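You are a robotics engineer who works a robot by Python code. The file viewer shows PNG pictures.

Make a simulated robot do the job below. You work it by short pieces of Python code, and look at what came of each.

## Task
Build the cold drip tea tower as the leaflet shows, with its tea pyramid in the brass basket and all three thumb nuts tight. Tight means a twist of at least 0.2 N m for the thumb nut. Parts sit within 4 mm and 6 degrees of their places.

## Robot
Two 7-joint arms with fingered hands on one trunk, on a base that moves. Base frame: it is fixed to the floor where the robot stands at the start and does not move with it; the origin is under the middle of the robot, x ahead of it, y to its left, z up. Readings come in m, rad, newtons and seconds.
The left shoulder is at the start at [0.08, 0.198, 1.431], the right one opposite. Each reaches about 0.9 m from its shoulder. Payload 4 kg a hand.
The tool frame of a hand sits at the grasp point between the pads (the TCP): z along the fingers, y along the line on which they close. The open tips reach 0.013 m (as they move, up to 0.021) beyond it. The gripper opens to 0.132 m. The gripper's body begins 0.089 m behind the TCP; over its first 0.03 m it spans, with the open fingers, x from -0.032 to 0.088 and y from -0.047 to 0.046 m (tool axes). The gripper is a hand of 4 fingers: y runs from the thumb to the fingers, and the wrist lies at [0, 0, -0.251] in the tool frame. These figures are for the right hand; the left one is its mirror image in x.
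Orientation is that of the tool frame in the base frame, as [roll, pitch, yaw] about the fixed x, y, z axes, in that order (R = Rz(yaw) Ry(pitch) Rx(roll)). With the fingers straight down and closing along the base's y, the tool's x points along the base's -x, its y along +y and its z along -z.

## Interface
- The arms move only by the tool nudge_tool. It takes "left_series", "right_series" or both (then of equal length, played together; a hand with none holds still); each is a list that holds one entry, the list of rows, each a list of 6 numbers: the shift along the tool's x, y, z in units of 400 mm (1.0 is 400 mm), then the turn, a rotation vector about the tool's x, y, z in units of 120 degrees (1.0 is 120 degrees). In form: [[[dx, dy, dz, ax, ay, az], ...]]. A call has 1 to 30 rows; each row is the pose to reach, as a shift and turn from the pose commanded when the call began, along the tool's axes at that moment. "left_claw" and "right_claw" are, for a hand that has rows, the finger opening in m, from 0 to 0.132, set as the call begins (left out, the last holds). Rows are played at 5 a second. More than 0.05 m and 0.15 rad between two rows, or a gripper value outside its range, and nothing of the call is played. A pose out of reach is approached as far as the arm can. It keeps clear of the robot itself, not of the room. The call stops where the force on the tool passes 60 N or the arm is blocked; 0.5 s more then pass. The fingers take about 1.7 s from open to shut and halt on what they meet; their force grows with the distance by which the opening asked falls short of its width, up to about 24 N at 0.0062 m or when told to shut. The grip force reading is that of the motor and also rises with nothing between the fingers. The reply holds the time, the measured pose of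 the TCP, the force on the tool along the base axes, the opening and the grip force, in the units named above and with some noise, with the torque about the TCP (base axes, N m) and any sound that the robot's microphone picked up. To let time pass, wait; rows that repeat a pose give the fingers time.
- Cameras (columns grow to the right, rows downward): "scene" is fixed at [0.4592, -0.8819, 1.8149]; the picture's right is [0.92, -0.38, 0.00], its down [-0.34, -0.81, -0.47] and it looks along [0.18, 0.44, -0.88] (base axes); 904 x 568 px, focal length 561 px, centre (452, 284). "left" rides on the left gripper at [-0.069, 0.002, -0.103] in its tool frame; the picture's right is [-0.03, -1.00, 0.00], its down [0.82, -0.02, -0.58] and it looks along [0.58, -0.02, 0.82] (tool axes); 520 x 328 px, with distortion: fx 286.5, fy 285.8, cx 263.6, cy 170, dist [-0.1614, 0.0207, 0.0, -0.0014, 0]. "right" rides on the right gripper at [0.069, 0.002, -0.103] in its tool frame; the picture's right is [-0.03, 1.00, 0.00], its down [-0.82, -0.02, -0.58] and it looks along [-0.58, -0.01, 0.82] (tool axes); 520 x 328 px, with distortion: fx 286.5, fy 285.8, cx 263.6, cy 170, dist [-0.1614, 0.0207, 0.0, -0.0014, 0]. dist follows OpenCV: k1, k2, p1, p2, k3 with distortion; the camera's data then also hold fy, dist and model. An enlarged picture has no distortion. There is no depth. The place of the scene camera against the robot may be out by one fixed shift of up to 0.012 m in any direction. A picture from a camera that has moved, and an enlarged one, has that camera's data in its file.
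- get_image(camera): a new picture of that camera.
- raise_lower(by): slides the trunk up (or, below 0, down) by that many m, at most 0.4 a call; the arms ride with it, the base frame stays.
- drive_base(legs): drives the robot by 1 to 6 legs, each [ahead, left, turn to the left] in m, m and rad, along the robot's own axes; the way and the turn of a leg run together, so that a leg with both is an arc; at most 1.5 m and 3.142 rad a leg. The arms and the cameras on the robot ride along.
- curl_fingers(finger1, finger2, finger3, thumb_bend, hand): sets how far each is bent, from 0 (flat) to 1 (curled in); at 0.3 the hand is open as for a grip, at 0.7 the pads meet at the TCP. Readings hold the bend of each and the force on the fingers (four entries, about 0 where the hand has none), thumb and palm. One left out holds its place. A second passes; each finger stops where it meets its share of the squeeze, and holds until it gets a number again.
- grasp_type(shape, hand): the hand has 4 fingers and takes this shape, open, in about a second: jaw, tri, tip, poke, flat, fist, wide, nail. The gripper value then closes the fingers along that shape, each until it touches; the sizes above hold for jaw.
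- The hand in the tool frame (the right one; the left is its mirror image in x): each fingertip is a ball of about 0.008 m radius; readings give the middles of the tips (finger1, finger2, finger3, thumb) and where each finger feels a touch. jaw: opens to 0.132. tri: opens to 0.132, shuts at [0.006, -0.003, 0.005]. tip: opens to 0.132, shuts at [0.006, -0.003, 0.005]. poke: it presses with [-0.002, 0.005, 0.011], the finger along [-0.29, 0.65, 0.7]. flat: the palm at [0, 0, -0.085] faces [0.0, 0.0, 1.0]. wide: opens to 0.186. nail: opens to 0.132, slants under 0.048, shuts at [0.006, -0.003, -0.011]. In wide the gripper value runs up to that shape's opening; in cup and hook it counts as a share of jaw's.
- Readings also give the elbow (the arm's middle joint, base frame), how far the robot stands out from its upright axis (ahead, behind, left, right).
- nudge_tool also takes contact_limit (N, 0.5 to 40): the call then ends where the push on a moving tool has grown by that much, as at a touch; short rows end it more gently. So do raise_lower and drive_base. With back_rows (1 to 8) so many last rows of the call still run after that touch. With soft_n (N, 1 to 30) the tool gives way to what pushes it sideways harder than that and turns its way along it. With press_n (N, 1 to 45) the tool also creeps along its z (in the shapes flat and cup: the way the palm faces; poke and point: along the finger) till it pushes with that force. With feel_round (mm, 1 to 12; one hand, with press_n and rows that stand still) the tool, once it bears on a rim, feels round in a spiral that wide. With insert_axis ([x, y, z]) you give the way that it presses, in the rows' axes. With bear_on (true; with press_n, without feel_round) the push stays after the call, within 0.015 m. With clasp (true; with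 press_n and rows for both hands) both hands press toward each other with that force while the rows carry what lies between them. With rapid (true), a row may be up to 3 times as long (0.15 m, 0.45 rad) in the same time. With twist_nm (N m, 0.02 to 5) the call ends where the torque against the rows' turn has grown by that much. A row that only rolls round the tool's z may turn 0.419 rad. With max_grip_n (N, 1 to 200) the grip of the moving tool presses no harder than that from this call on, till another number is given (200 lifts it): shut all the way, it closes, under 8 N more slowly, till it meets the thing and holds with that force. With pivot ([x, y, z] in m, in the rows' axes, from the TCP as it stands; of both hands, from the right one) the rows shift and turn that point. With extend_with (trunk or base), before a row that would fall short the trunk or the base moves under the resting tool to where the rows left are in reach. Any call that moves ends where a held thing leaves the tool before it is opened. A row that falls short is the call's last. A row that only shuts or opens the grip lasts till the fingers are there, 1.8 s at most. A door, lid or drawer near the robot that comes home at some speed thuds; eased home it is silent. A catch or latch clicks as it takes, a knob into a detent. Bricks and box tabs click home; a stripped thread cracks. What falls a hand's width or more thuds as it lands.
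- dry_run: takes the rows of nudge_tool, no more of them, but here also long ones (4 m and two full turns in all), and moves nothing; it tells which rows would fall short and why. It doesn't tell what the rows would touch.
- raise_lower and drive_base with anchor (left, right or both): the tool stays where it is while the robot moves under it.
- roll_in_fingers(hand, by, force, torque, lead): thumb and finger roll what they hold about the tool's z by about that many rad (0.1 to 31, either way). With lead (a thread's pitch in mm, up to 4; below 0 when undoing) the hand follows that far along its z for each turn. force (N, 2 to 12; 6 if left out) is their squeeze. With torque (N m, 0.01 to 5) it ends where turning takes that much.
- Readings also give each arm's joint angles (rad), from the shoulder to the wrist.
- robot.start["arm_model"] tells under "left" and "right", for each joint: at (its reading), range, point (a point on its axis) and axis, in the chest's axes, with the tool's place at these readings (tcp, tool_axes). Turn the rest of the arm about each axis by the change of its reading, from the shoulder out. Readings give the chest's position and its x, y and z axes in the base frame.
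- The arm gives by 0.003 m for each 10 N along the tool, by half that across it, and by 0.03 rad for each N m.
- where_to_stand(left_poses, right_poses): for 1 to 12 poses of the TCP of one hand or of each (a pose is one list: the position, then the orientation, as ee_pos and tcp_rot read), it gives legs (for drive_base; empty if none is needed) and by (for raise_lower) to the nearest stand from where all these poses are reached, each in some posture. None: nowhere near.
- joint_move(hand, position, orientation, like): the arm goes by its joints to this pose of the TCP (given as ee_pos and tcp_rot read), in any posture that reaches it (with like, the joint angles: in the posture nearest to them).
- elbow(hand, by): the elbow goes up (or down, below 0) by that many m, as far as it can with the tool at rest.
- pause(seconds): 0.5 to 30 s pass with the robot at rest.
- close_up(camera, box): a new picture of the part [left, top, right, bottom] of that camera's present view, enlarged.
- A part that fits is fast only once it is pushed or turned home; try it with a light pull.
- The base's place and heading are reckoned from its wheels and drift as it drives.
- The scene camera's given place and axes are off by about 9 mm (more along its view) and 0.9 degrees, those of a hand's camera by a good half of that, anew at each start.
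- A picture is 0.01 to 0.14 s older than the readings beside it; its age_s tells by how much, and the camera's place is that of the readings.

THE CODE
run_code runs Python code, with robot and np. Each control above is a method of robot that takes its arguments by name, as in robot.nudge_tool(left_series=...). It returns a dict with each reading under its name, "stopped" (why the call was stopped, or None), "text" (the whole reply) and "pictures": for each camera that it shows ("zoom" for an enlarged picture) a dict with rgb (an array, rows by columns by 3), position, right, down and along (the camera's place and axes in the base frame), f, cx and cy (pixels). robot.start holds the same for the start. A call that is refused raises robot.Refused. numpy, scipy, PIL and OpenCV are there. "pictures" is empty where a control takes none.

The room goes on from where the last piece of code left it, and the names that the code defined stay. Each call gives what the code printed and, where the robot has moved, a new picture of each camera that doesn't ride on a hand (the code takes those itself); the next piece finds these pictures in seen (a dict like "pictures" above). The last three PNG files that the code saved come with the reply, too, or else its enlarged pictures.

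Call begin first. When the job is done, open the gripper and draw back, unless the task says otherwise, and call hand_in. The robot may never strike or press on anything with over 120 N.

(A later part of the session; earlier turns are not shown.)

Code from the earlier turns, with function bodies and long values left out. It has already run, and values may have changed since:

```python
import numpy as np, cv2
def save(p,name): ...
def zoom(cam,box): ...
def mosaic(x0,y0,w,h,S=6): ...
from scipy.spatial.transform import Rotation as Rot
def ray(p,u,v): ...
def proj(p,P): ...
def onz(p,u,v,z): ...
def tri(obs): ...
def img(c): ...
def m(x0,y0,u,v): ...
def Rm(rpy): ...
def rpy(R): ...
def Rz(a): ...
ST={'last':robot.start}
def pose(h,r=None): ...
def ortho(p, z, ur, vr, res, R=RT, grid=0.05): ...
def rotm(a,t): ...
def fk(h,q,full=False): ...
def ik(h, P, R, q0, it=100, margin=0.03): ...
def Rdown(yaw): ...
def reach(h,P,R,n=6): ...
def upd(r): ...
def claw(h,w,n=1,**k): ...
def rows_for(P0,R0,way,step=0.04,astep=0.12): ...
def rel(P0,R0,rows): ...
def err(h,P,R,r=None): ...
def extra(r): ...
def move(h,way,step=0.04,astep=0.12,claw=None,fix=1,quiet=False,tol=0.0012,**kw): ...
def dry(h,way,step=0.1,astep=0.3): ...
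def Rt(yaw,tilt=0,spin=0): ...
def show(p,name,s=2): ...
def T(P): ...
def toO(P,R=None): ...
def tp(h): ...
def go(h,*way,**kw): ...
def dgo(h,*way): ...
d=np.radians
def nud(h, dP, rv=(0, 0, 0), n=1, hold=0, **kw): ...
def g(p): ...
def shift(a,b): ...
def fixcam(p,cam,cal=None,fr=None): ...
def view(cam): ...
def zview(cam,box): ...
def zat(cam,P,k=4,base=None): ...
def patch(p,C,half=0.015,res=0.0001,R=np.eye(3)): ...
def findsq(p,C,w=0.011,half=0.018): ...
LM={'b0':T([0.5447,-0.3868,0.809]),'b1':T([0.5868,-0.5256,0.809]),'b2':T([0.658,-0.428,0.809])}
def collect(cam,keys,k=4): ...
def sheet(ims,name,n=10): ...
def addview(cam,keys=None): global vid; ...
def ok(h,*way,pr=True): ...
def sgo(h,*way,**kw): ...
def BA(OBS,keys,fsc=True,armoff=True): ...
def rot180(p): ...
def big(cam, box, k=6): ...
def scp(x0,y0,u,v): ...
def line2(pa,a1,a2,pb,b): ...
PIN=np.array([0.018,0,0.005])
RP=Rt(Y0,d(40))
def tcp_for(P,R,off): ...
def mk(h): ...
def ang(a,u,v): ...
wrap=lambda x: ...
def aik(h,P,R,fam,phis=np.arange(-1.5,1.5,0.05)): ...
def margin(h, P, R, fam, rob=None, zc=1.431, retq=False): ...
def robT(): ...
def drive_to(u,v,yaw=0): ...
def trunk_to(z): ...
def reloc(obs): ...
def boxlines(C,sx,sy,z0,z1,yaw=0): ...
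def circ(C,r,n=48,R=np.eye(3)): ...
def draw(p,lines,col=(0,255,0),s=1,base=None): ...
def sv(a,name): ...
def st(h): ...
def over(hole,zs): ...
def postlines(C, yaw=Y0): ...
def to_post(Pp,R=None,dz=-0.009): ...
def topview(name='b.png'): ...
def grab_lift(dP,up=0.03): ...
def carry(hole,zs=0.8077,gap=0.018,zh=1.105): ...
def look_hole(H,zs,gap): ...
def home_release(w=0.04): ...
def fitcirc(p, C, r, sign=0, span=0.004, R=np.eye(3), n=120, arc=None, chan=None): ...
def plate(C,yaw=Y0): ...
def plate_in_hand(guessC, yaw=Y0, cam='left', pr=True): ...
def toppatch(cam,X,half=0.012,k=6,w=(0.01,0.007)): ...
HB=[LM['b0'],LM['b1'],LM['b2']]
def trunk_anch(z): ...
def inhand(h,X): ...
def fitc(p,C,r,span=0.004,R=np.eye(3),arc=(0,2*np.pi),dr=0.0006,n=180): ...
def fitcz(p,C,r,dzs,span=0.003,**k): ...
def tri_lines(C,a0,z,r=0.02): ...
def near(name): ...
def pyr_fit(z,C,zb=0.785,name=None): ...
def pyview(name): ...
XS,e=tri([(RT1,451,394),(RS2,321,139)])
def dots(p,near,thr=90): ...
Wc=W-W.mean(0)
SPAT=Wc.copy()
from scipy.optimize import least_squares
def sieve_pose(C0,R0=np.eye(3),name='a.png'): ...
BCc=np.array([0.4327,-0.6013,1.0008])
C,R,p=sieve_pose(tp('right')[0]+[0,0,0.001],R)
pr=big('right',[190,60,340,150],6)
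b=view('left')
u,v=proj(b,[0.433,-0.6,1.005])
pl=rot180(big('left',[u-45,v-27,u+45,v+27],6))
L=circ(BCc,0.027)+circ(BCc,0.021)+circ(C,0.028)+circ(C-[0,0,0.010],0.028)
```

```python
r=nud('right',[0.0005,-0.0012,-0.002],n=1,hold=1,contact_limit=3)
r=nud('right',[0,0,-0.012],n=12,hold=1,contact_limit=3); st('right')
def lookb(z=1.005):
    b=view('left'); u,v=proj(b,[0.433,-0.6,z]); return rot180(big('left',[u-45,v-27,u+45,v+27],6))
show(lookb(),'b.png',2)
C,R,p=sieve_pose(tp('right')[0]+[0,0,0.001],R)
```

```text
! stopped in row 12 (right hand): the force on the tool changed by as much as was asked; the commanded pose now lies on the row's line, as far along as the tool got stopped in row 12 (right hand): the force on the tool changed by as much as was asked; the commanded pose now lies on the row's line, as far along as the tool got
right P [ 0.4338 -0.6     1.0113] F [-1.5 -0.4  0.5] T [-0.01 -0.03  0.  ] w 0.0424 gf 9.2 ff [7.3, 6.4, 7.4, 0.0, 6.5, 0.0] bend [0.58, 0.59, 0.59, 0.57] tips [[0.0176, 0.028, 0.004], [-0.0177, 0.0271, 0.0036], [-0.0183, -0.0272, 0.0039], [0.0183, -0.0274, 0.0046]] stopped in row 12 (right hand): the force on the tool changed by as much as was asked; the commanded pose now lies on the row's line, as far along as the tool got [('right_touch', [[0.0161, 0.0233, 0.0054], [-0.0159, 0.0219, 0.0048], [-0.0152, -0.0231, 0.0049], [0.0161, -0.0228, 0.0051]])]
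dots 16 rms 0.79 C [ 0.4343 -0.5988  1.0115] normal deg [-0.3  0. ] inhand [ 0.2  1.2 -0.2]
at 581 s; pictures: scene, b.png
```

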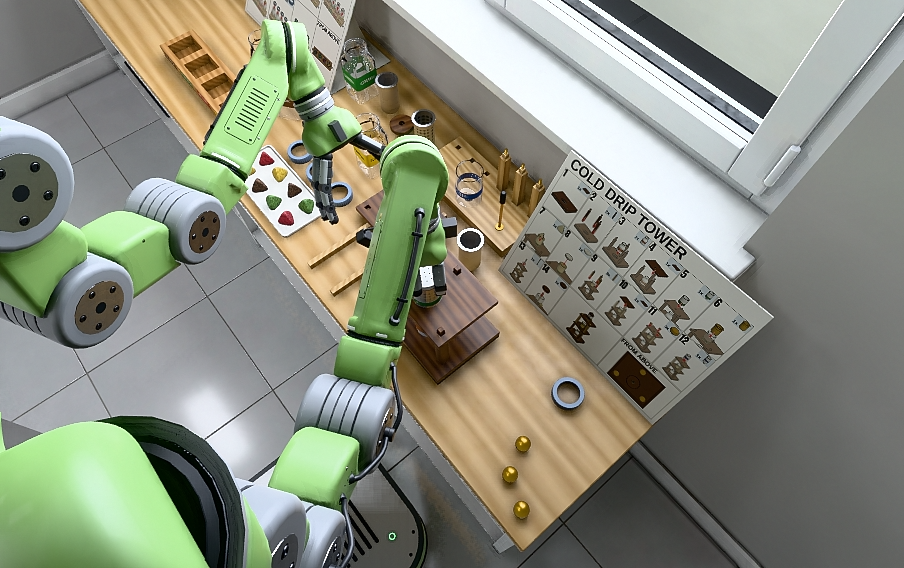

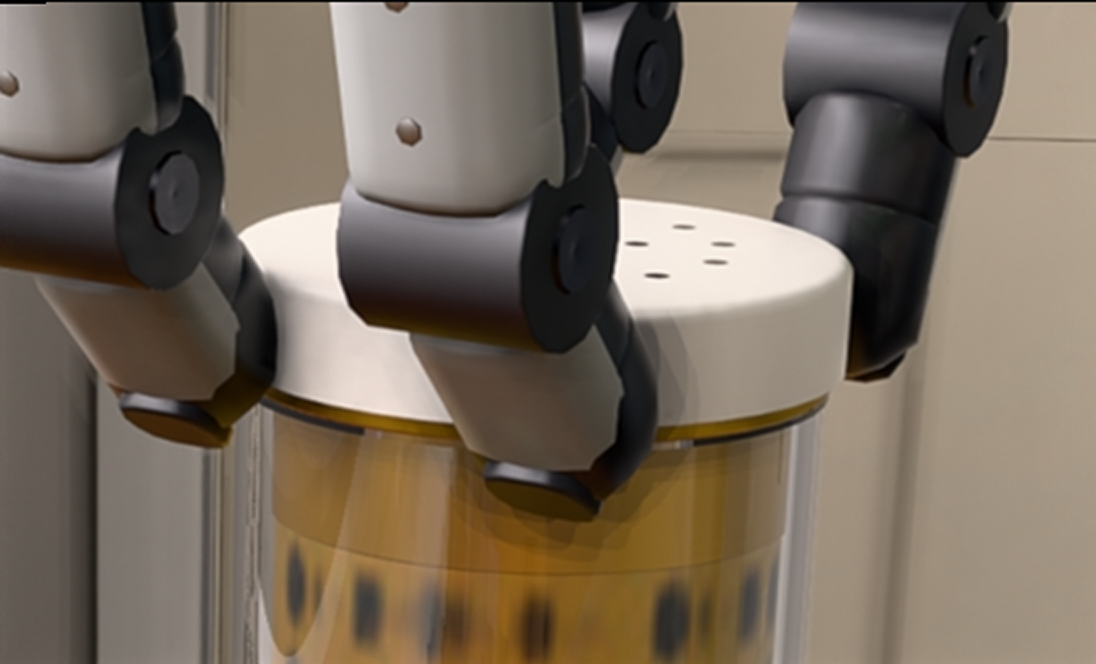

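```python
claw('right',0.052,3); claw('right',0.07,3,max_grip_n=200)
r=nud('right',[0,0,0.05],n=5,hold=1,contact_limit=4); st('right')
show(lookb(),'b.png',2)
C,R,p=sieve_pose(C,R); save(p,'a.png')
```

```text
right P [ 0.4335 -0.6009  1.0615] F [-0.1 -0.3 -0.2] T [-0.01  0.    0.03] w 0.0694 gf 0.1 ff [0.0, 0.0, 0.0, 0.0, 0.0, 0.0] bend [0.49, 0.49, 0.49, 0.49] tips [[0.0184, 0.043, 0.0061], [-0.0183, 0.0429, 0.0053], [-0.0182, -0.043, 0.0058], [0.0193, -0.0428, 0.0055]]  []
dots 10 rms 13.38 C [ 0.4249 -0.6026  1.0291] normal deg [26.9 19.7] inhand [ 6.8 -5.7 32.4]
at 586 s; pictures: scene, b.png, a.png
```

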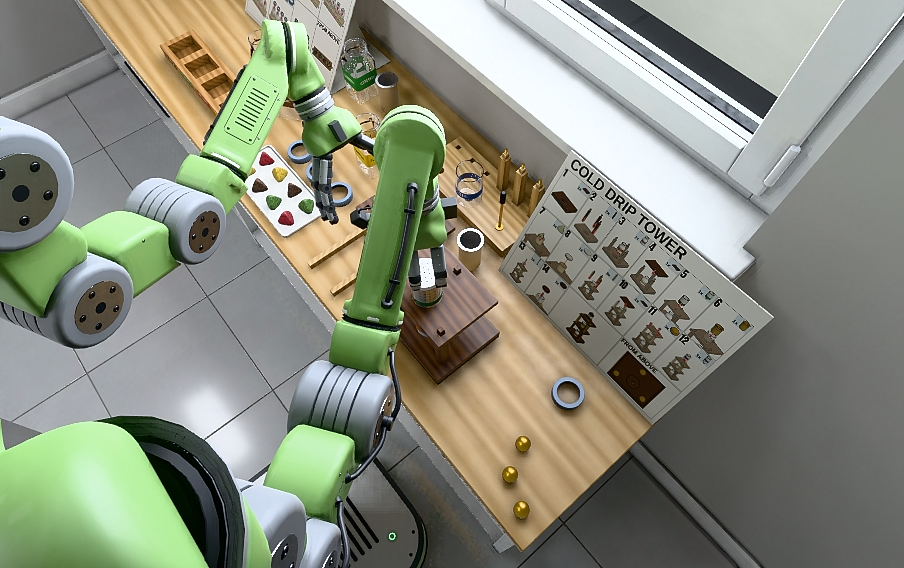

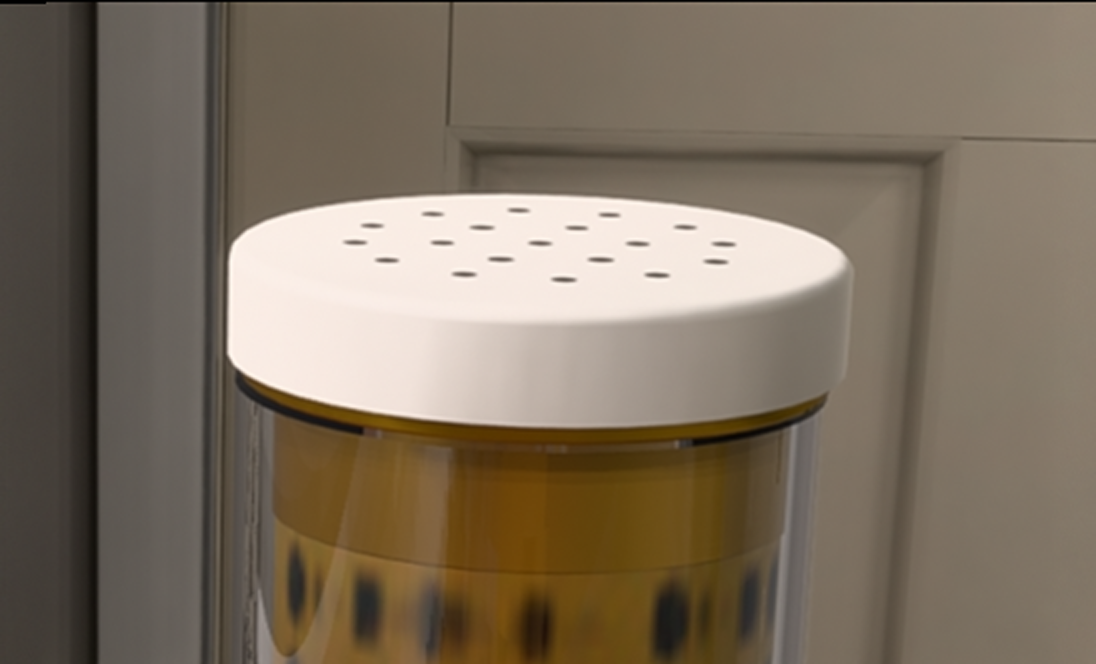

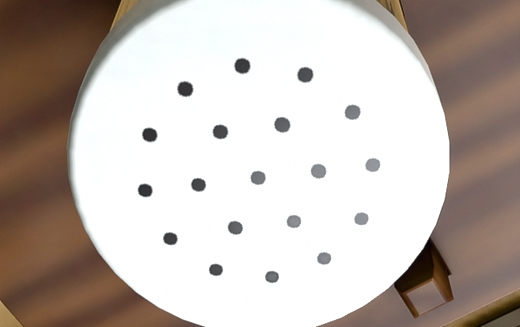

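```python
print({k:np.round(v,4) for k,v in LM.items()} if isinstance(LM,dict) else LM)
S=big('scene',[500,225,740,400],6); save(S,'a.png')
```

```text
{'b0': array([ 0.4055, -0.5278,  0.8078]), 'b1': array([ 0.4046, -0.6717,  0.8077]), 'b2': array([ 0.501 , -0.6004,  0.8077]), 'n0': array([ 0.3459, -0.2979,  0.8078]), 'n1': array([ 0.3453, -0.4418,  0.8078]), 'n2': array([ 0.4415, -0.3701,  0.8077]), 'f0': array([ 0.5009, -0.2985,  0.8078]), 'f1': array([ 0.5003, -0.4424,  0.8078]), 'f2': array([ 0.5965, -0.3709,  0.8077]), 'r0': array([ 0.7609, -0.2964,  0.8077]), 'r1': array([ 0.7602, -0.3466,  0.8077]), 'r2': array([ 0.7605, -0.3964,  0.8077])}
at 586 s; pictures: a.png
```

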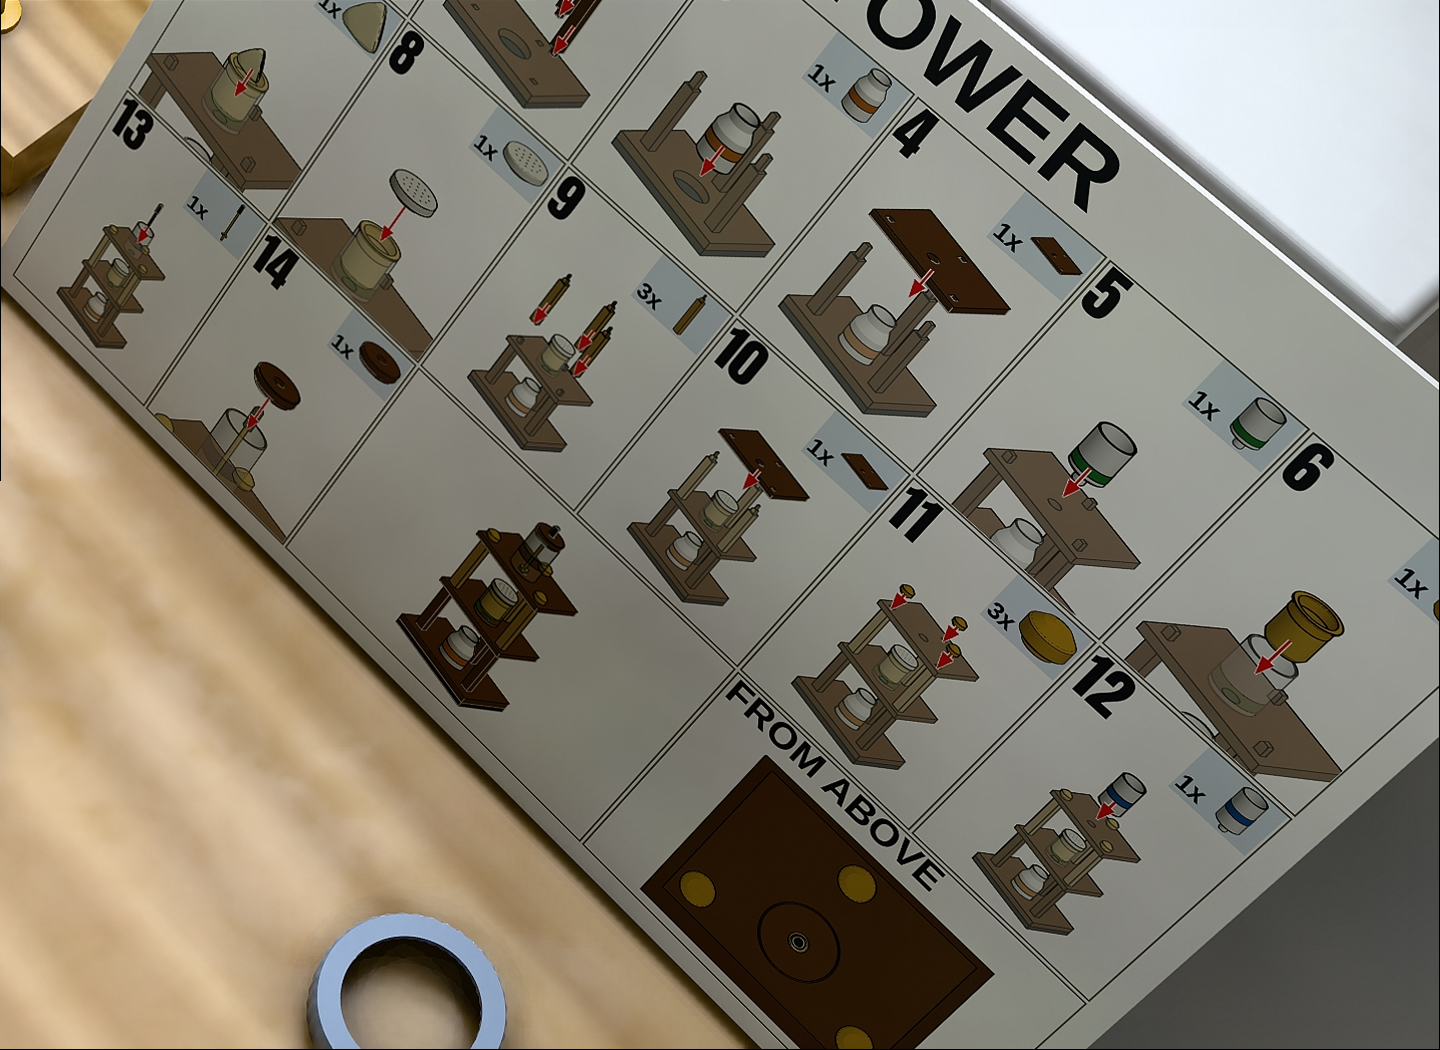

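```python
LP=[np.array([0.7603,-0.4462,0.908]),np.array([0.7597,-0.4963,0.908]),np.array([0.7596,-0.5461,0.908])]
R2=rotm([1,0,0],d(-6))@Rt(d(-8),d(40))
for rob in [(0.012,-0.45,0),(0.012,-0.52,0),(0.012,-0.58,0),(-0.0136,-0.664,0),(0.012,-0.664,0)]:
  for zc in [1.28,1.33,1.38,1.43]:
    a=[margin('left',tcp_for(P+[0,0,-0.009],RP,PIN),RP,1,rob,zc) for P in LP]+[margin('left',tcp_for(LP[2],R2,PIN),R2,1,rob,zc)]
    b=[margin('left',np.array([H[0]+0.0107,H[1],z]),RP,1,rob,zc) for H in HB for z in (1.05,1.11)]
    print(rob[:2],zc,np.round(a,2),np.round(b,2))
print(ST['last']['chest position'], ST['last']['left_elbow'] if 'left_elbow' in ST['last'] else [k for k in ST['last']])
```

```text
(0.012, -0.45) 1.28 [0.36 0.4  0.44 0.22] [0.36 0.14 0.5  0.35 0.6  0.48]
(0.012, -0.45) 1.33 [0.32 0.37 0.4  0.17] [0.53 0.34 0.64 0.49 0.71 0.57]
(0.012, -0.45) 1.38 [ 0.29  0.36 -9.    0.13] [0.7  0.5  0.66 0.57 0.84 0.71]
(0.012, -0.45) 1.43 [ 0.29 -9.   -9.   -9.  ] [0.81 0.64 0.66 0.66 0.87 0.84]
(0.012, -0.52) 1.28 [0.3  0.35 0.4  0.17] [0.35 0.15 0.41 0.24 0.56 0.4 ]
(0.012, -0.52) 1.33 [0.25 0.3  0.35 0.11] [0.55 0.35 0.56 0.4  0.71 0.51]
(0.012, -0.52) 1.38 [0.2  0.27 0.33 0.06] [0.62 0.52 0.69 0.51 0.84 0.64]
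(0.012, -0.52) 1.43 [ 0.17  0.26 -9.   -0.  ] [0.61 0.59 0.73 0.66 0.81 0.8 ]
(0.012, -0.58) 1.28 [0.22 0.29 0.34 0.11] [0.43 0.16 0.39 0.19 0.55 0.34]
(0.012, -0.58) 1.33 [0.16 0.23 0.29 0.04] [0.49 0.37 0.55 0.31 0.7  0.47]
(0.012, -0.58) 1.38 [ 0.11  0.19  0.25 -0.02] [0.47 0.47 0.69 0.48 0.82 0.63]
(0.012, -0.58) 1.43 [ 0.06  0.15  0.24 -0.09] [0.47 0.43 0.8  0.65 0.72 0.82]
(-0.0136, -0.664) 1.28 [ 0.09  0.15  0.22 -0.02] [0.44 0.21 0.4  0.2  0.57 0.36]
(-0.0136, -0.664) 1.33 [ 0.02  0.09  0.16 -0.09] [0.4  0.43 0.59 0.4  0.73 0.51]
(-0.0136, -0.664) 1.38 [-0.04  0.04  0.1  -0.17] [0.38 0.39 0.68 0.56 0.65 0.7 ]
(-0.0136, -0.664) 1.43 [-0.12 -0.02  0.07 -0.15] [0.37 0.38 0.66 0.64 0.55 0.65]
(0.012, -0.664) 1.28 [0.11 0.18 0.24 0.01] [0.36 0.2  0.35 0.15 0.53 0.28]
(0.012, -0.664) 1.33 [ 0.04  0.11  0.18 -0.04] [0.3  0.36 0.55 0.35 0.72 0.48]
(0.012, -0.664) 1.38 [-0.02  0.06  0.14 -0.12] [0.31 0.31 0.62 0.51 0.64 0.64]
(0.012, -0.664) 1.43 [-0.08  0.01  0.09 -0.19] [0.35 0.31 0.61 0.59 0.58 0.68]
[0.1802, -0.6362, 1.4286] [0.2799, -0.3386, 1.1882]
at 586 s; pictures: none, as the robot has not moved
```

```python
RWT=Rt(d(88),d(40))
r=sgo('right',np.array([0.43,-0.70,1.09]),(np.array([0.44,-0.88,1.08]),Rt(d(30),d(10))),(np.array([0.43,-1.05,1.07]),RWT),claw=0.132)
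r=sgo('left',np.array([0.45,-0.38,1.08]),(np.array([0.49,-0.45,1.12]),Rt(d(50),d(5))),(np.array([0.50,-0.55,1.13]),Rt(d(15),d(32))),claw=0.132)
print(ST['last']['chest position'])
```

```text
right at [ 0.4308 -1.0488  1.0686] err mm [-0.8 -1.2  1.4] deg [ 0.  -0.1 -0.1] F [-0.7  0.5 -0.9] w 0.1309
left at [ 0.5001 -0.55    1.1299] err mm [-0.1  0.   0.1] deg [-0.1  0.1 -0.2] F [-0.6 -0.5 -0.2] w 0.1314
[0.181, -0.6385, 1.4118]
at 596 s; pictures: scene
```

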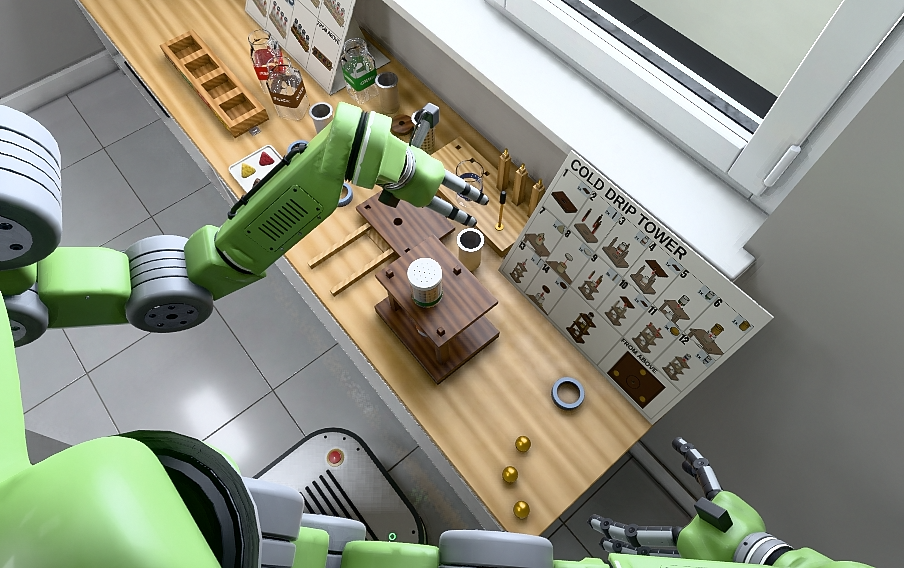

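```python
drive_to(0.010,-0.45); trunk_to(1.33); print(tp('left')[0],tp('right')[0])
r=sgo('left',(np.array([0.53,-0.38,1.02]),Rt(d(15),d(32))))
o1,i1=collect('left',['f0','f1','f2','r0','r1','r2'])
r=sgo('left',(np.array([0.62,-0.37,1.02]),Rt(d(0),d(40))))
o2,i2=collect('left',['f0','f1','f2','r0','r1','r2'])
obs=[o for o in o1+o2 if o['s']>1.1]
print([(o['key'],round(float(o['s']),2),((o['X']-LM[o['key']])*1000).round(1)[:2].tolist()) for o in o1+o2])
sv(np.concatenate(i1+i2,1),'a.png')
```

```text
drive None  [ 0.0058 -0.4551  0.005 ]
trunk None  1.3325
[ 0.5211 -0.3327  1.0486] [ 0.4547 -0.8318  0.9865]
left at [ 0.5289 -0.3806  1.0207] err mm [ 1.1  0.6 -0.7] deg [-0.1 -0.   0.2] F [ 1.1  0.1 -0.5] w 0.1314
left at [ 0.6194 -0.3695  1.0183] err mm [ 0.6 -0.5  1.7] deg [ 0.1 -0.   0.3] F [0.3 0.1 0.4] w 0.1314
[('f0', 1.36, [-0.8, 2.4]), ('f1', 1.46, [-0.3, 2.1]), ('f2', 1.57, [-0.4, 2.8]), ('f0', 1.35, [0.0, -0.4]), ('f1', 1.31, [0.5, -0.1]), ('f2', 1.41, [0.0, 0.3]), ('r0', 1.49, [-0.3, 0.7]), ('r1', 1.58, [0.4, 0.9]), ('r2', 1.48, [0.1, 0.7])]
at 604 s; pictures: scene, a.png
```

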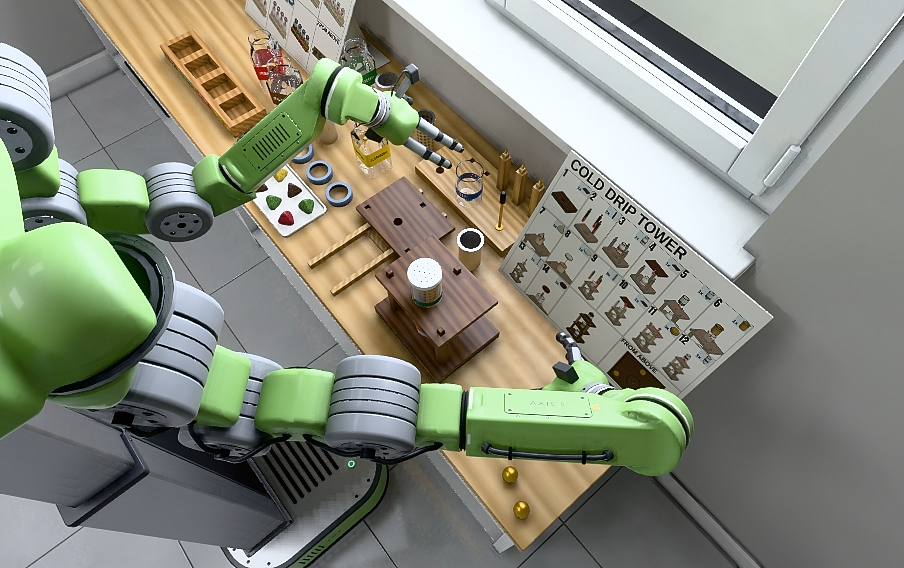

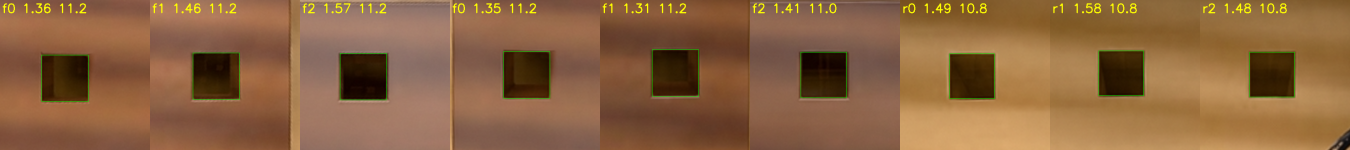

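```python
reloc(obs)
r=sgo('right',(np.array([0.43,-0.88,0.96]),RWT))
ims=[]
TN=[np.array([H[0],H[1],0.947]) for H in HB]
r=sgo('left',np.array([0.56,-0.45,1.09]),(np.array([0.46,-0.60,1.09]),RP))
for i in range(3):
    for rep in range(2):
        if rep: upd(robot.pause(seconds=0.5))
        ims.append(cv2.resize(toppatch('left',TN[i],w=(0.01,)),(300,300),interpolation=cv2.INTER_AREA))
sv(np.concatenate([np.concatenate(ims[0::2],1),np.concatenate(ims[1::2],1)],0),'a.png'); show(view('left'),'l.png',2); show(rot180(view('right')),'r.png',2)
```

```text
reloc mm,mm,mrad [-0.0855  0.8555  0.0964] rms 0.8078220594911961 9 robot [ 0.0059 -0.4559  0.0049]
right at [ 0.4304 -0.8789  0.9598] err mm [-0.4 -1.1  0.2] deg [ 0.2  0.2 -0.2] F [ 0.1 -0.1  0.3] w 0.1309
left at [ 0.4594 -0.5966  1.0912] err mm [ 0.6 -3.4 -1.2] deg [ 0.  -0.  -0.1] F [ 0.6 -0.2 -0.6] w 0.1314
at 609 s; pictures: scene, a.png, l.png, r.png
```

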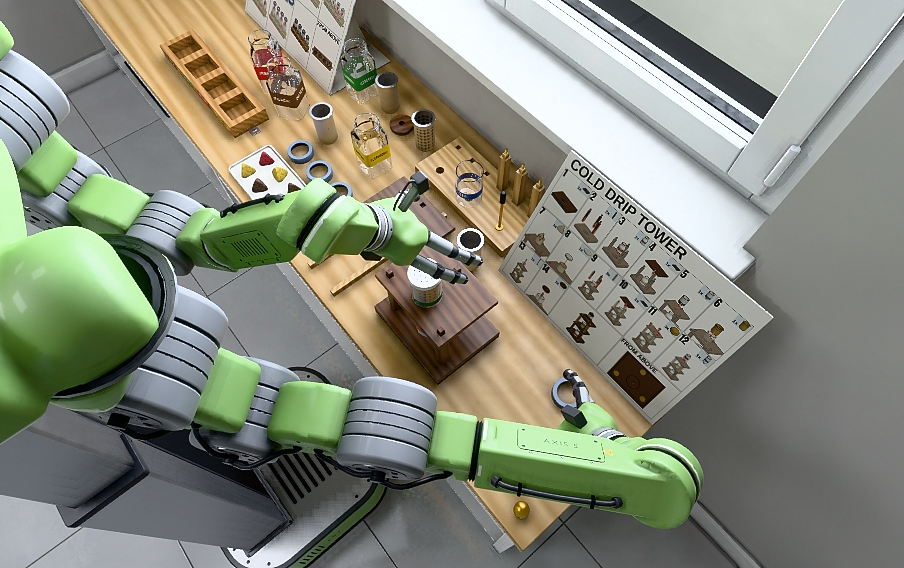

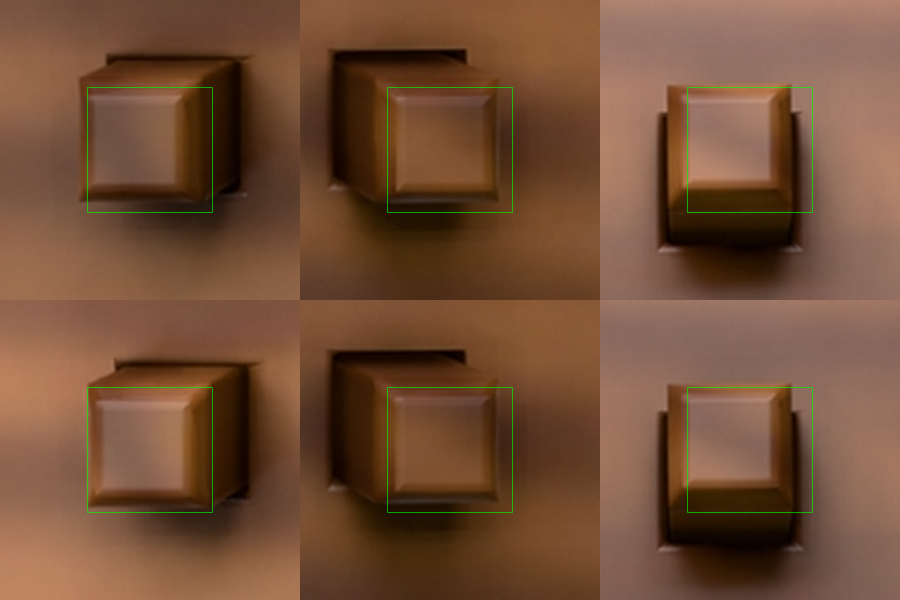

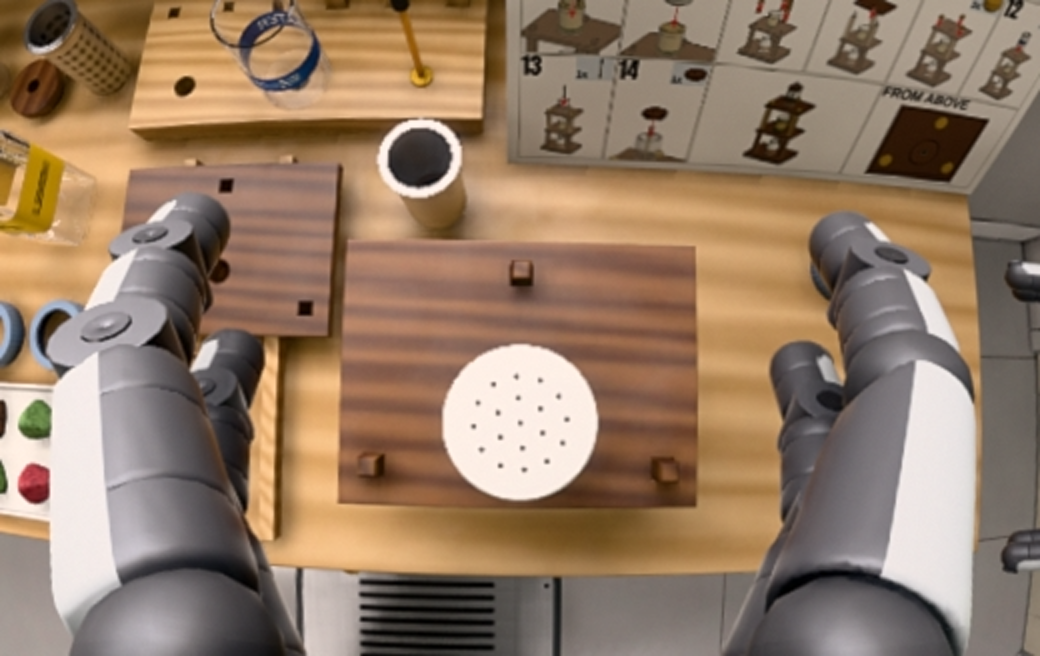

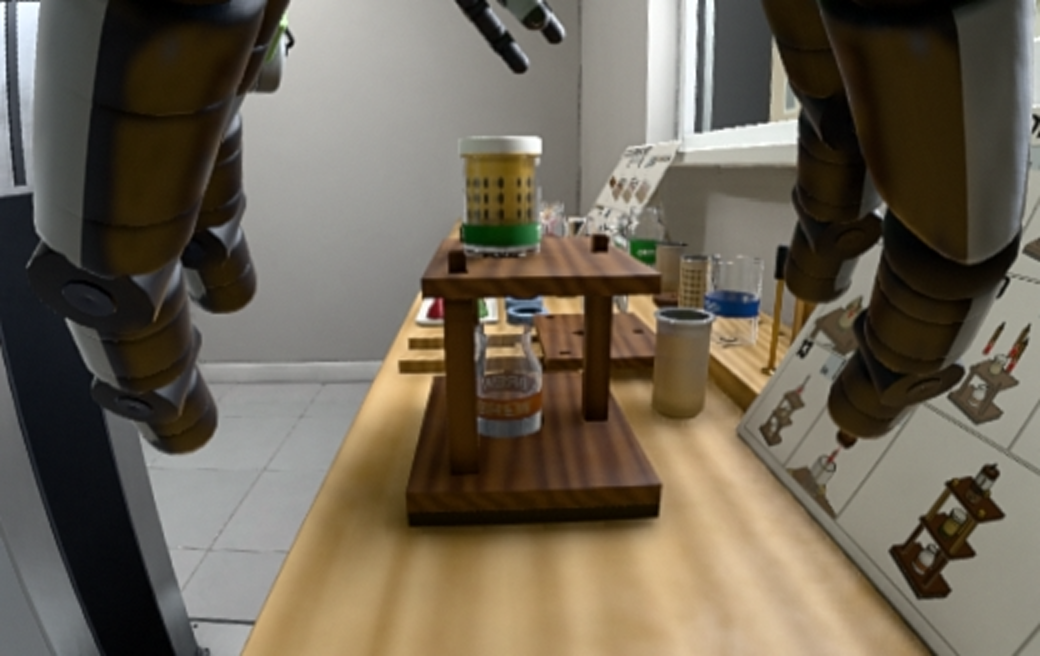

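```python
TN=[np.array([H[0]+0.0007,H[1]+0.0009,0.947]) for H in HB]
print(tp('left')[0], ST['last']['chest position'])
r=sgo('left',(np.array([0.50,-0.66,1.085]),RP),(np.array([TN[1][0]+0.0107,TN[1][1],1.075]),RP),claw=0.031); print(r['text'][:1500] if r else None)
show(rot180(view('right')),'r.png',2); show(view('left'),'l.png',2)
```

```text
[ 0.461  -0.5982  1.0906] [0.1384, -0.4304, 1.3293]
left at [ 0.4162 -0.6713  1.0727] err mm [-0.2  0.5  2.3] deg [-0.   0.1 -0.1] F [ 0.5 -0.1  0.6] w 0.0304
time_s: 611.9
left_ee_pos: [0.5925, -0.5155, 1.0727]
left_tcp_rot: [3.141, 0.7, -2.845]
left_ft_force: [0.5, 0.0, 0.6]
left_ft_torque: [0.0, -0.03, 0.03]
left_grip_width: 0.0304
left_finger_force: 0.0
left_shape: jaw
left_bend: [0.6, 0.61, 0.61, 0.6]
left_finger forces: [0.0, 0.0, 0.1, 0.0, 0.0, 0.0]
left_fingertips: [[-0.0187, 0.024, 0.0054], [0.0173, 0.0225, 0.006], [0.0177, -0.0232, 0.0059], [-0.0182, -0.0236, 0.0056]]
left_joint angles: [-1.192, -0.019, 1.241, 0.901, 1.716, 2.197, -1.412]
left_elbow: [0.257, -0.3434, 1.1362]
right_ee_pos: [0.6673, -0.7092, 0.9591]
right_tcp_rot: [-3.136, 0.695, -1.297]
right_ft_force: [-0.5, 0.7, -0.4]
right_ft_torque: [-0.02, -0.03, -0.01]
right_grip_width: 0.1309
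right_finger_force: 0.1
right_shape: jaw
right_bend: [0.3, 0.3, 0.3, 0.31]
right_finger forces: [0.0, 0.0, 0.1, 0.0, 0.0, 0.0]
right_fingertips: [[0.0178, 0.0742, 0.0055], [-0.0187, 0.0735, 0.0049], [-0.0177, -0.0737, 0.0054], [0.0197, -0.0743, 0.0052]]
right_joint angles: [0.867, 0.236, 1.276, 0.056, 2.379, 2.84, -1.979]
right_elbow: [0.449, -0.702, 1.1917]
left joints allow a turn about the tool's z of: [1.745, -4.887]
trunk travel left (down, up): [-0.739, 0.101]
robot x, y, heading: [0.1368, -0.4315, 0.306]
stands out: [0.506, 0.275, 0.283, 0.649]
chest position: [0.1383, -0.4294, 1.3296]
chest axes: [[0.9528, 0.3036, -0.0016], [-0.3036, 0.9528, 0.0021], [0.0022, -0.0015, 1.0]]
at 612 s; pictures: scene, r.png, l.png
```

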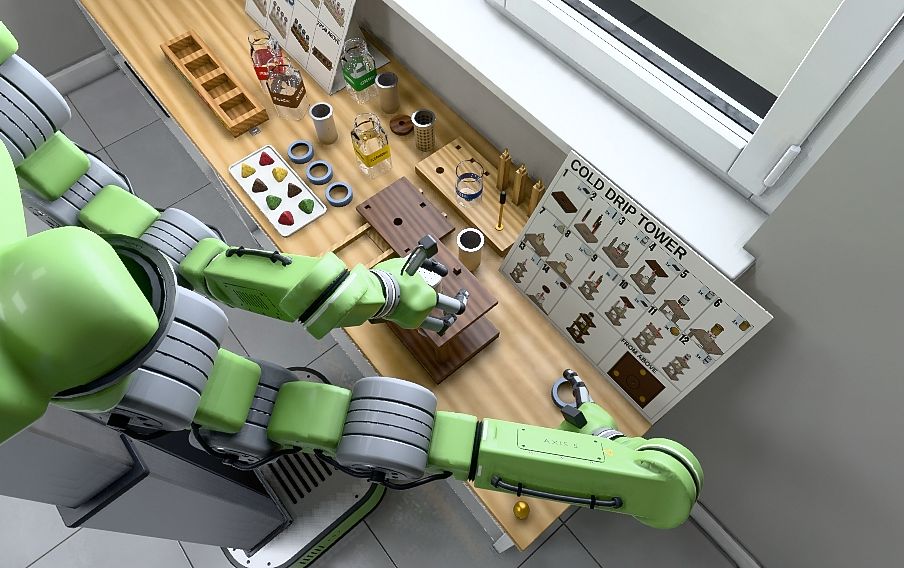

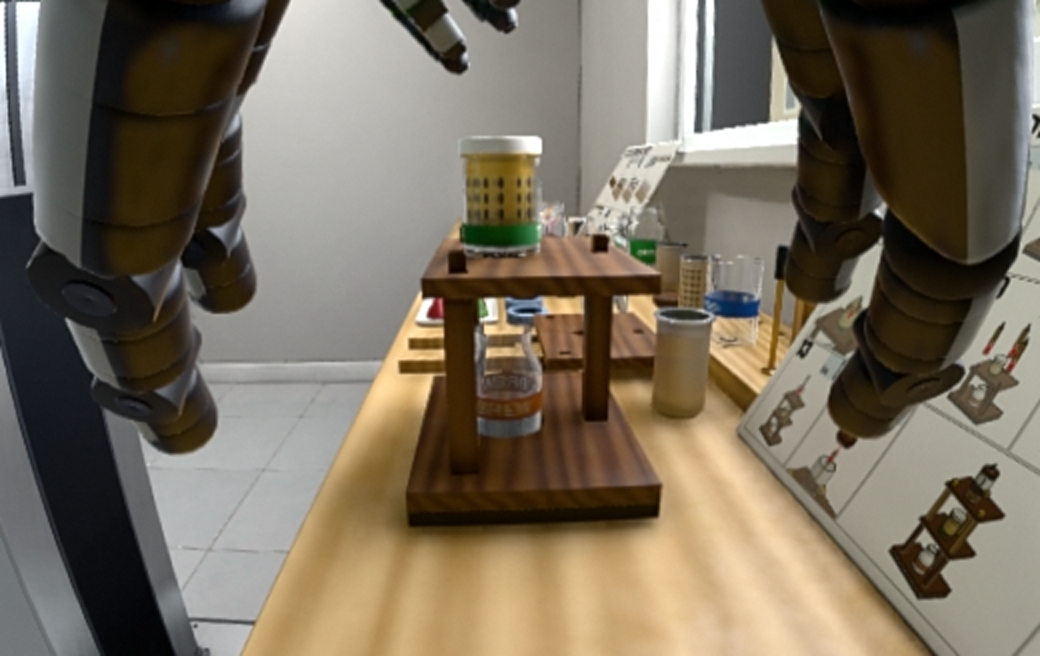

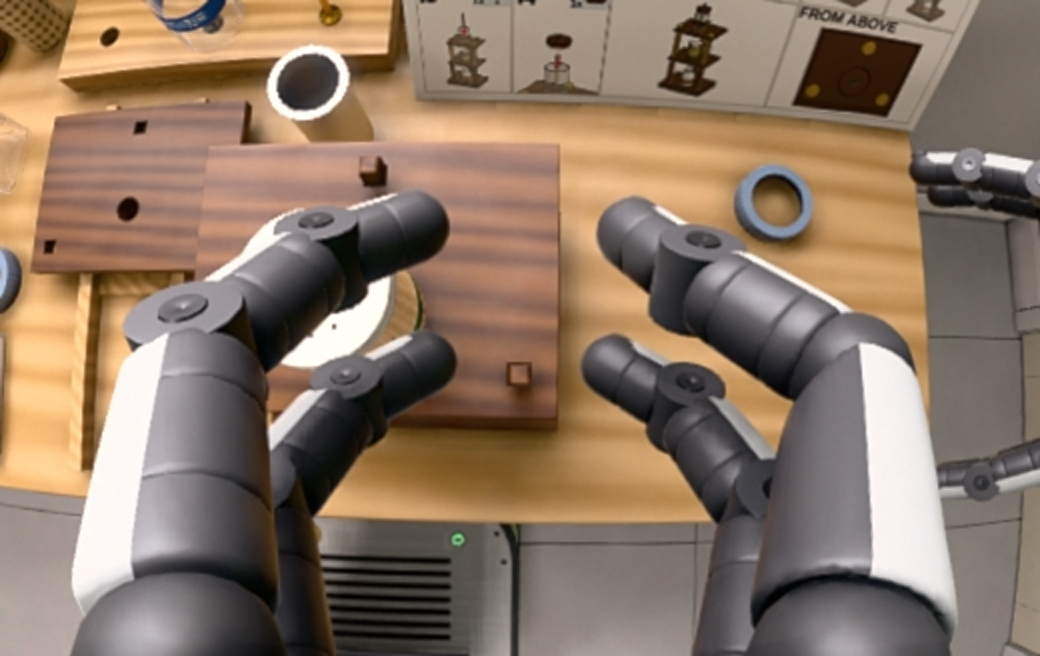

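```python
sgo('left',np.array([0.50,-0.62,1.085]),np.array([0.58,-0.50,1.07]))
G=to_post(LP[0]); print(G); st('left'); z=topview(); show(view('left'),'l.png',2)
```

```text
left at [ 0.5809 -0.5007  1.0702] err mm [-0.9  0.7 -0.2] deg [ 0.1 -0.   0.1] F [-0.5  0.6 -0.1] w 0.0307
left at [ 0.77   -0.4474  0.9578] err mm [ 0.9 -0.6  1.6] deg [-0.  -0.2 -0.2] F [-0.5 -0.4 -0.7] w 0.0307
  ! stopped in row 5 (left hand): the force on the tool changed by as much as was asked; the commanded pose now lies on the row's line, as far along as the tool got stopped in row 5 (left hand): the force on the tool changed by as much as was asked; the commanded pose now lies on the row's line, as far along as the tool got
left at [ 0.7719 -0.4495  0.9212] err mm [-1.   1.4 -6.8] deg [ 0.1 -0.   0.1] F [ 0.8 -0.1 -0.9] w 0.0307
[ 0.7709 -0.4481  0.9144]
left P [ 0.7719 -0.4495  0.9212] F [ 0.8 -0.1 -0.9] T [-0.03  0.01  0.01] w 0.0307 gf 0.1 ff [0.1, 0.0, 0.0, 0.1, 0.1, 0.1] bend [0.6, 0.61, 0.61, 0.6] tips [[-0.0176, 0.0246, 0.006], [0.0173, 0.0225, 0.006], [0.0177, -0.0232, 0.0059], [-0.0182, -0.0236, 0.0056]] stopped in row 5 (left hand): the force on the tool changed by as much as was asked; the commanded pose now lies on the row's line, as far along as the tool got []
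at 620 s; pictures: scene, b.png, l.png
```

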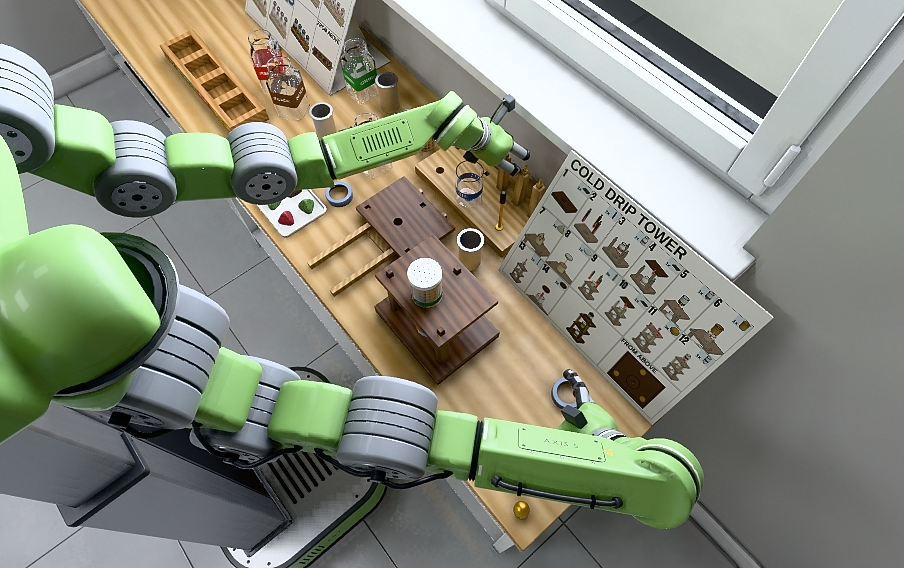

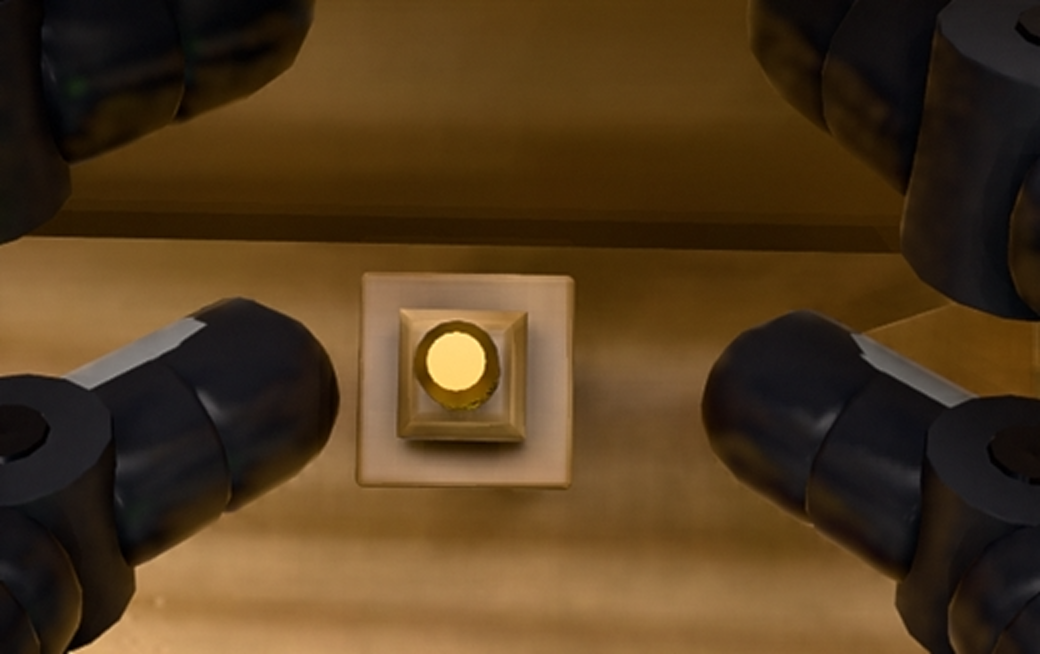

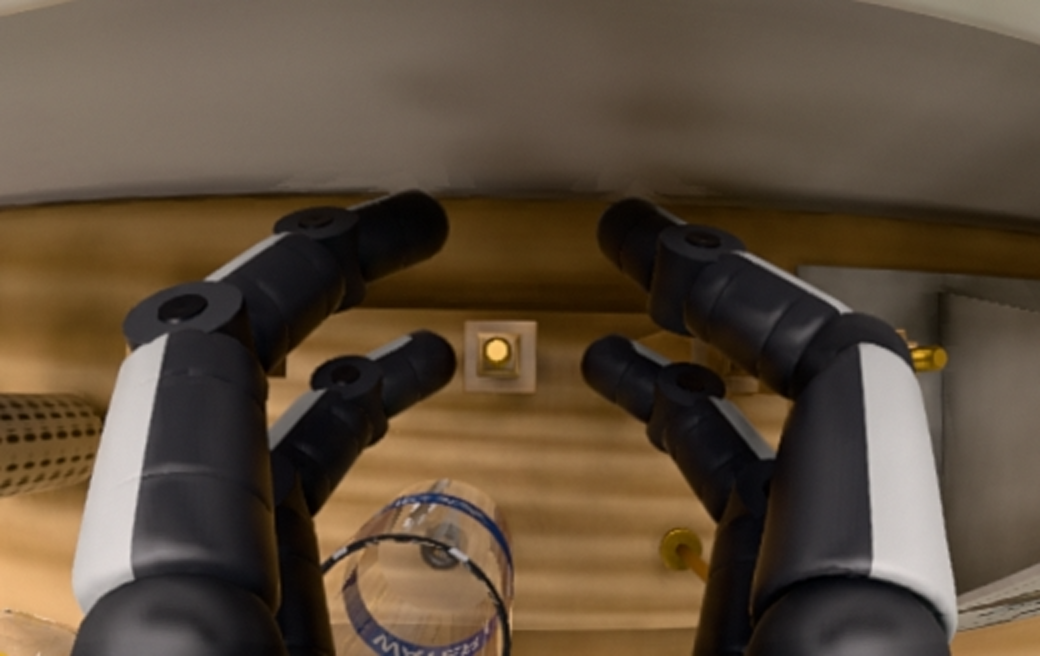

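```python
nud('left',[0.0012,0.0046,0.001],n=2,hold=1,contact_limit=4)
r=nud('left',[0,0,-0.0075],n=4,hold=1,contact_limit=3); st('left'); z=topview()
save(big('scene',[470,110,560,215],6),'a.png')
```

```text
left P [ 0.7723 -0.4461  0.914 ] F [0.6 1.  0. ] T [-0.02  0.02 -0.01] w 0.0307 gf 0.1 ff [0.0, 0.0, 0.3, 0.0, 0.0, 0.0] bend [0.6, 0.61, 0.61, 0.6] tips [[-0.0176, 0.0246, 0.006], [0.0173, 0.0225, 0.006], [0.0177, -0.0232, 0.0059], [-0.0182, -0.0236, 0.0056]]  [('left_touch', [None, None, [0.0165, -0.0481, -0.0093], None])]
at 622 s; pictures: scene, b.png, a.png
```

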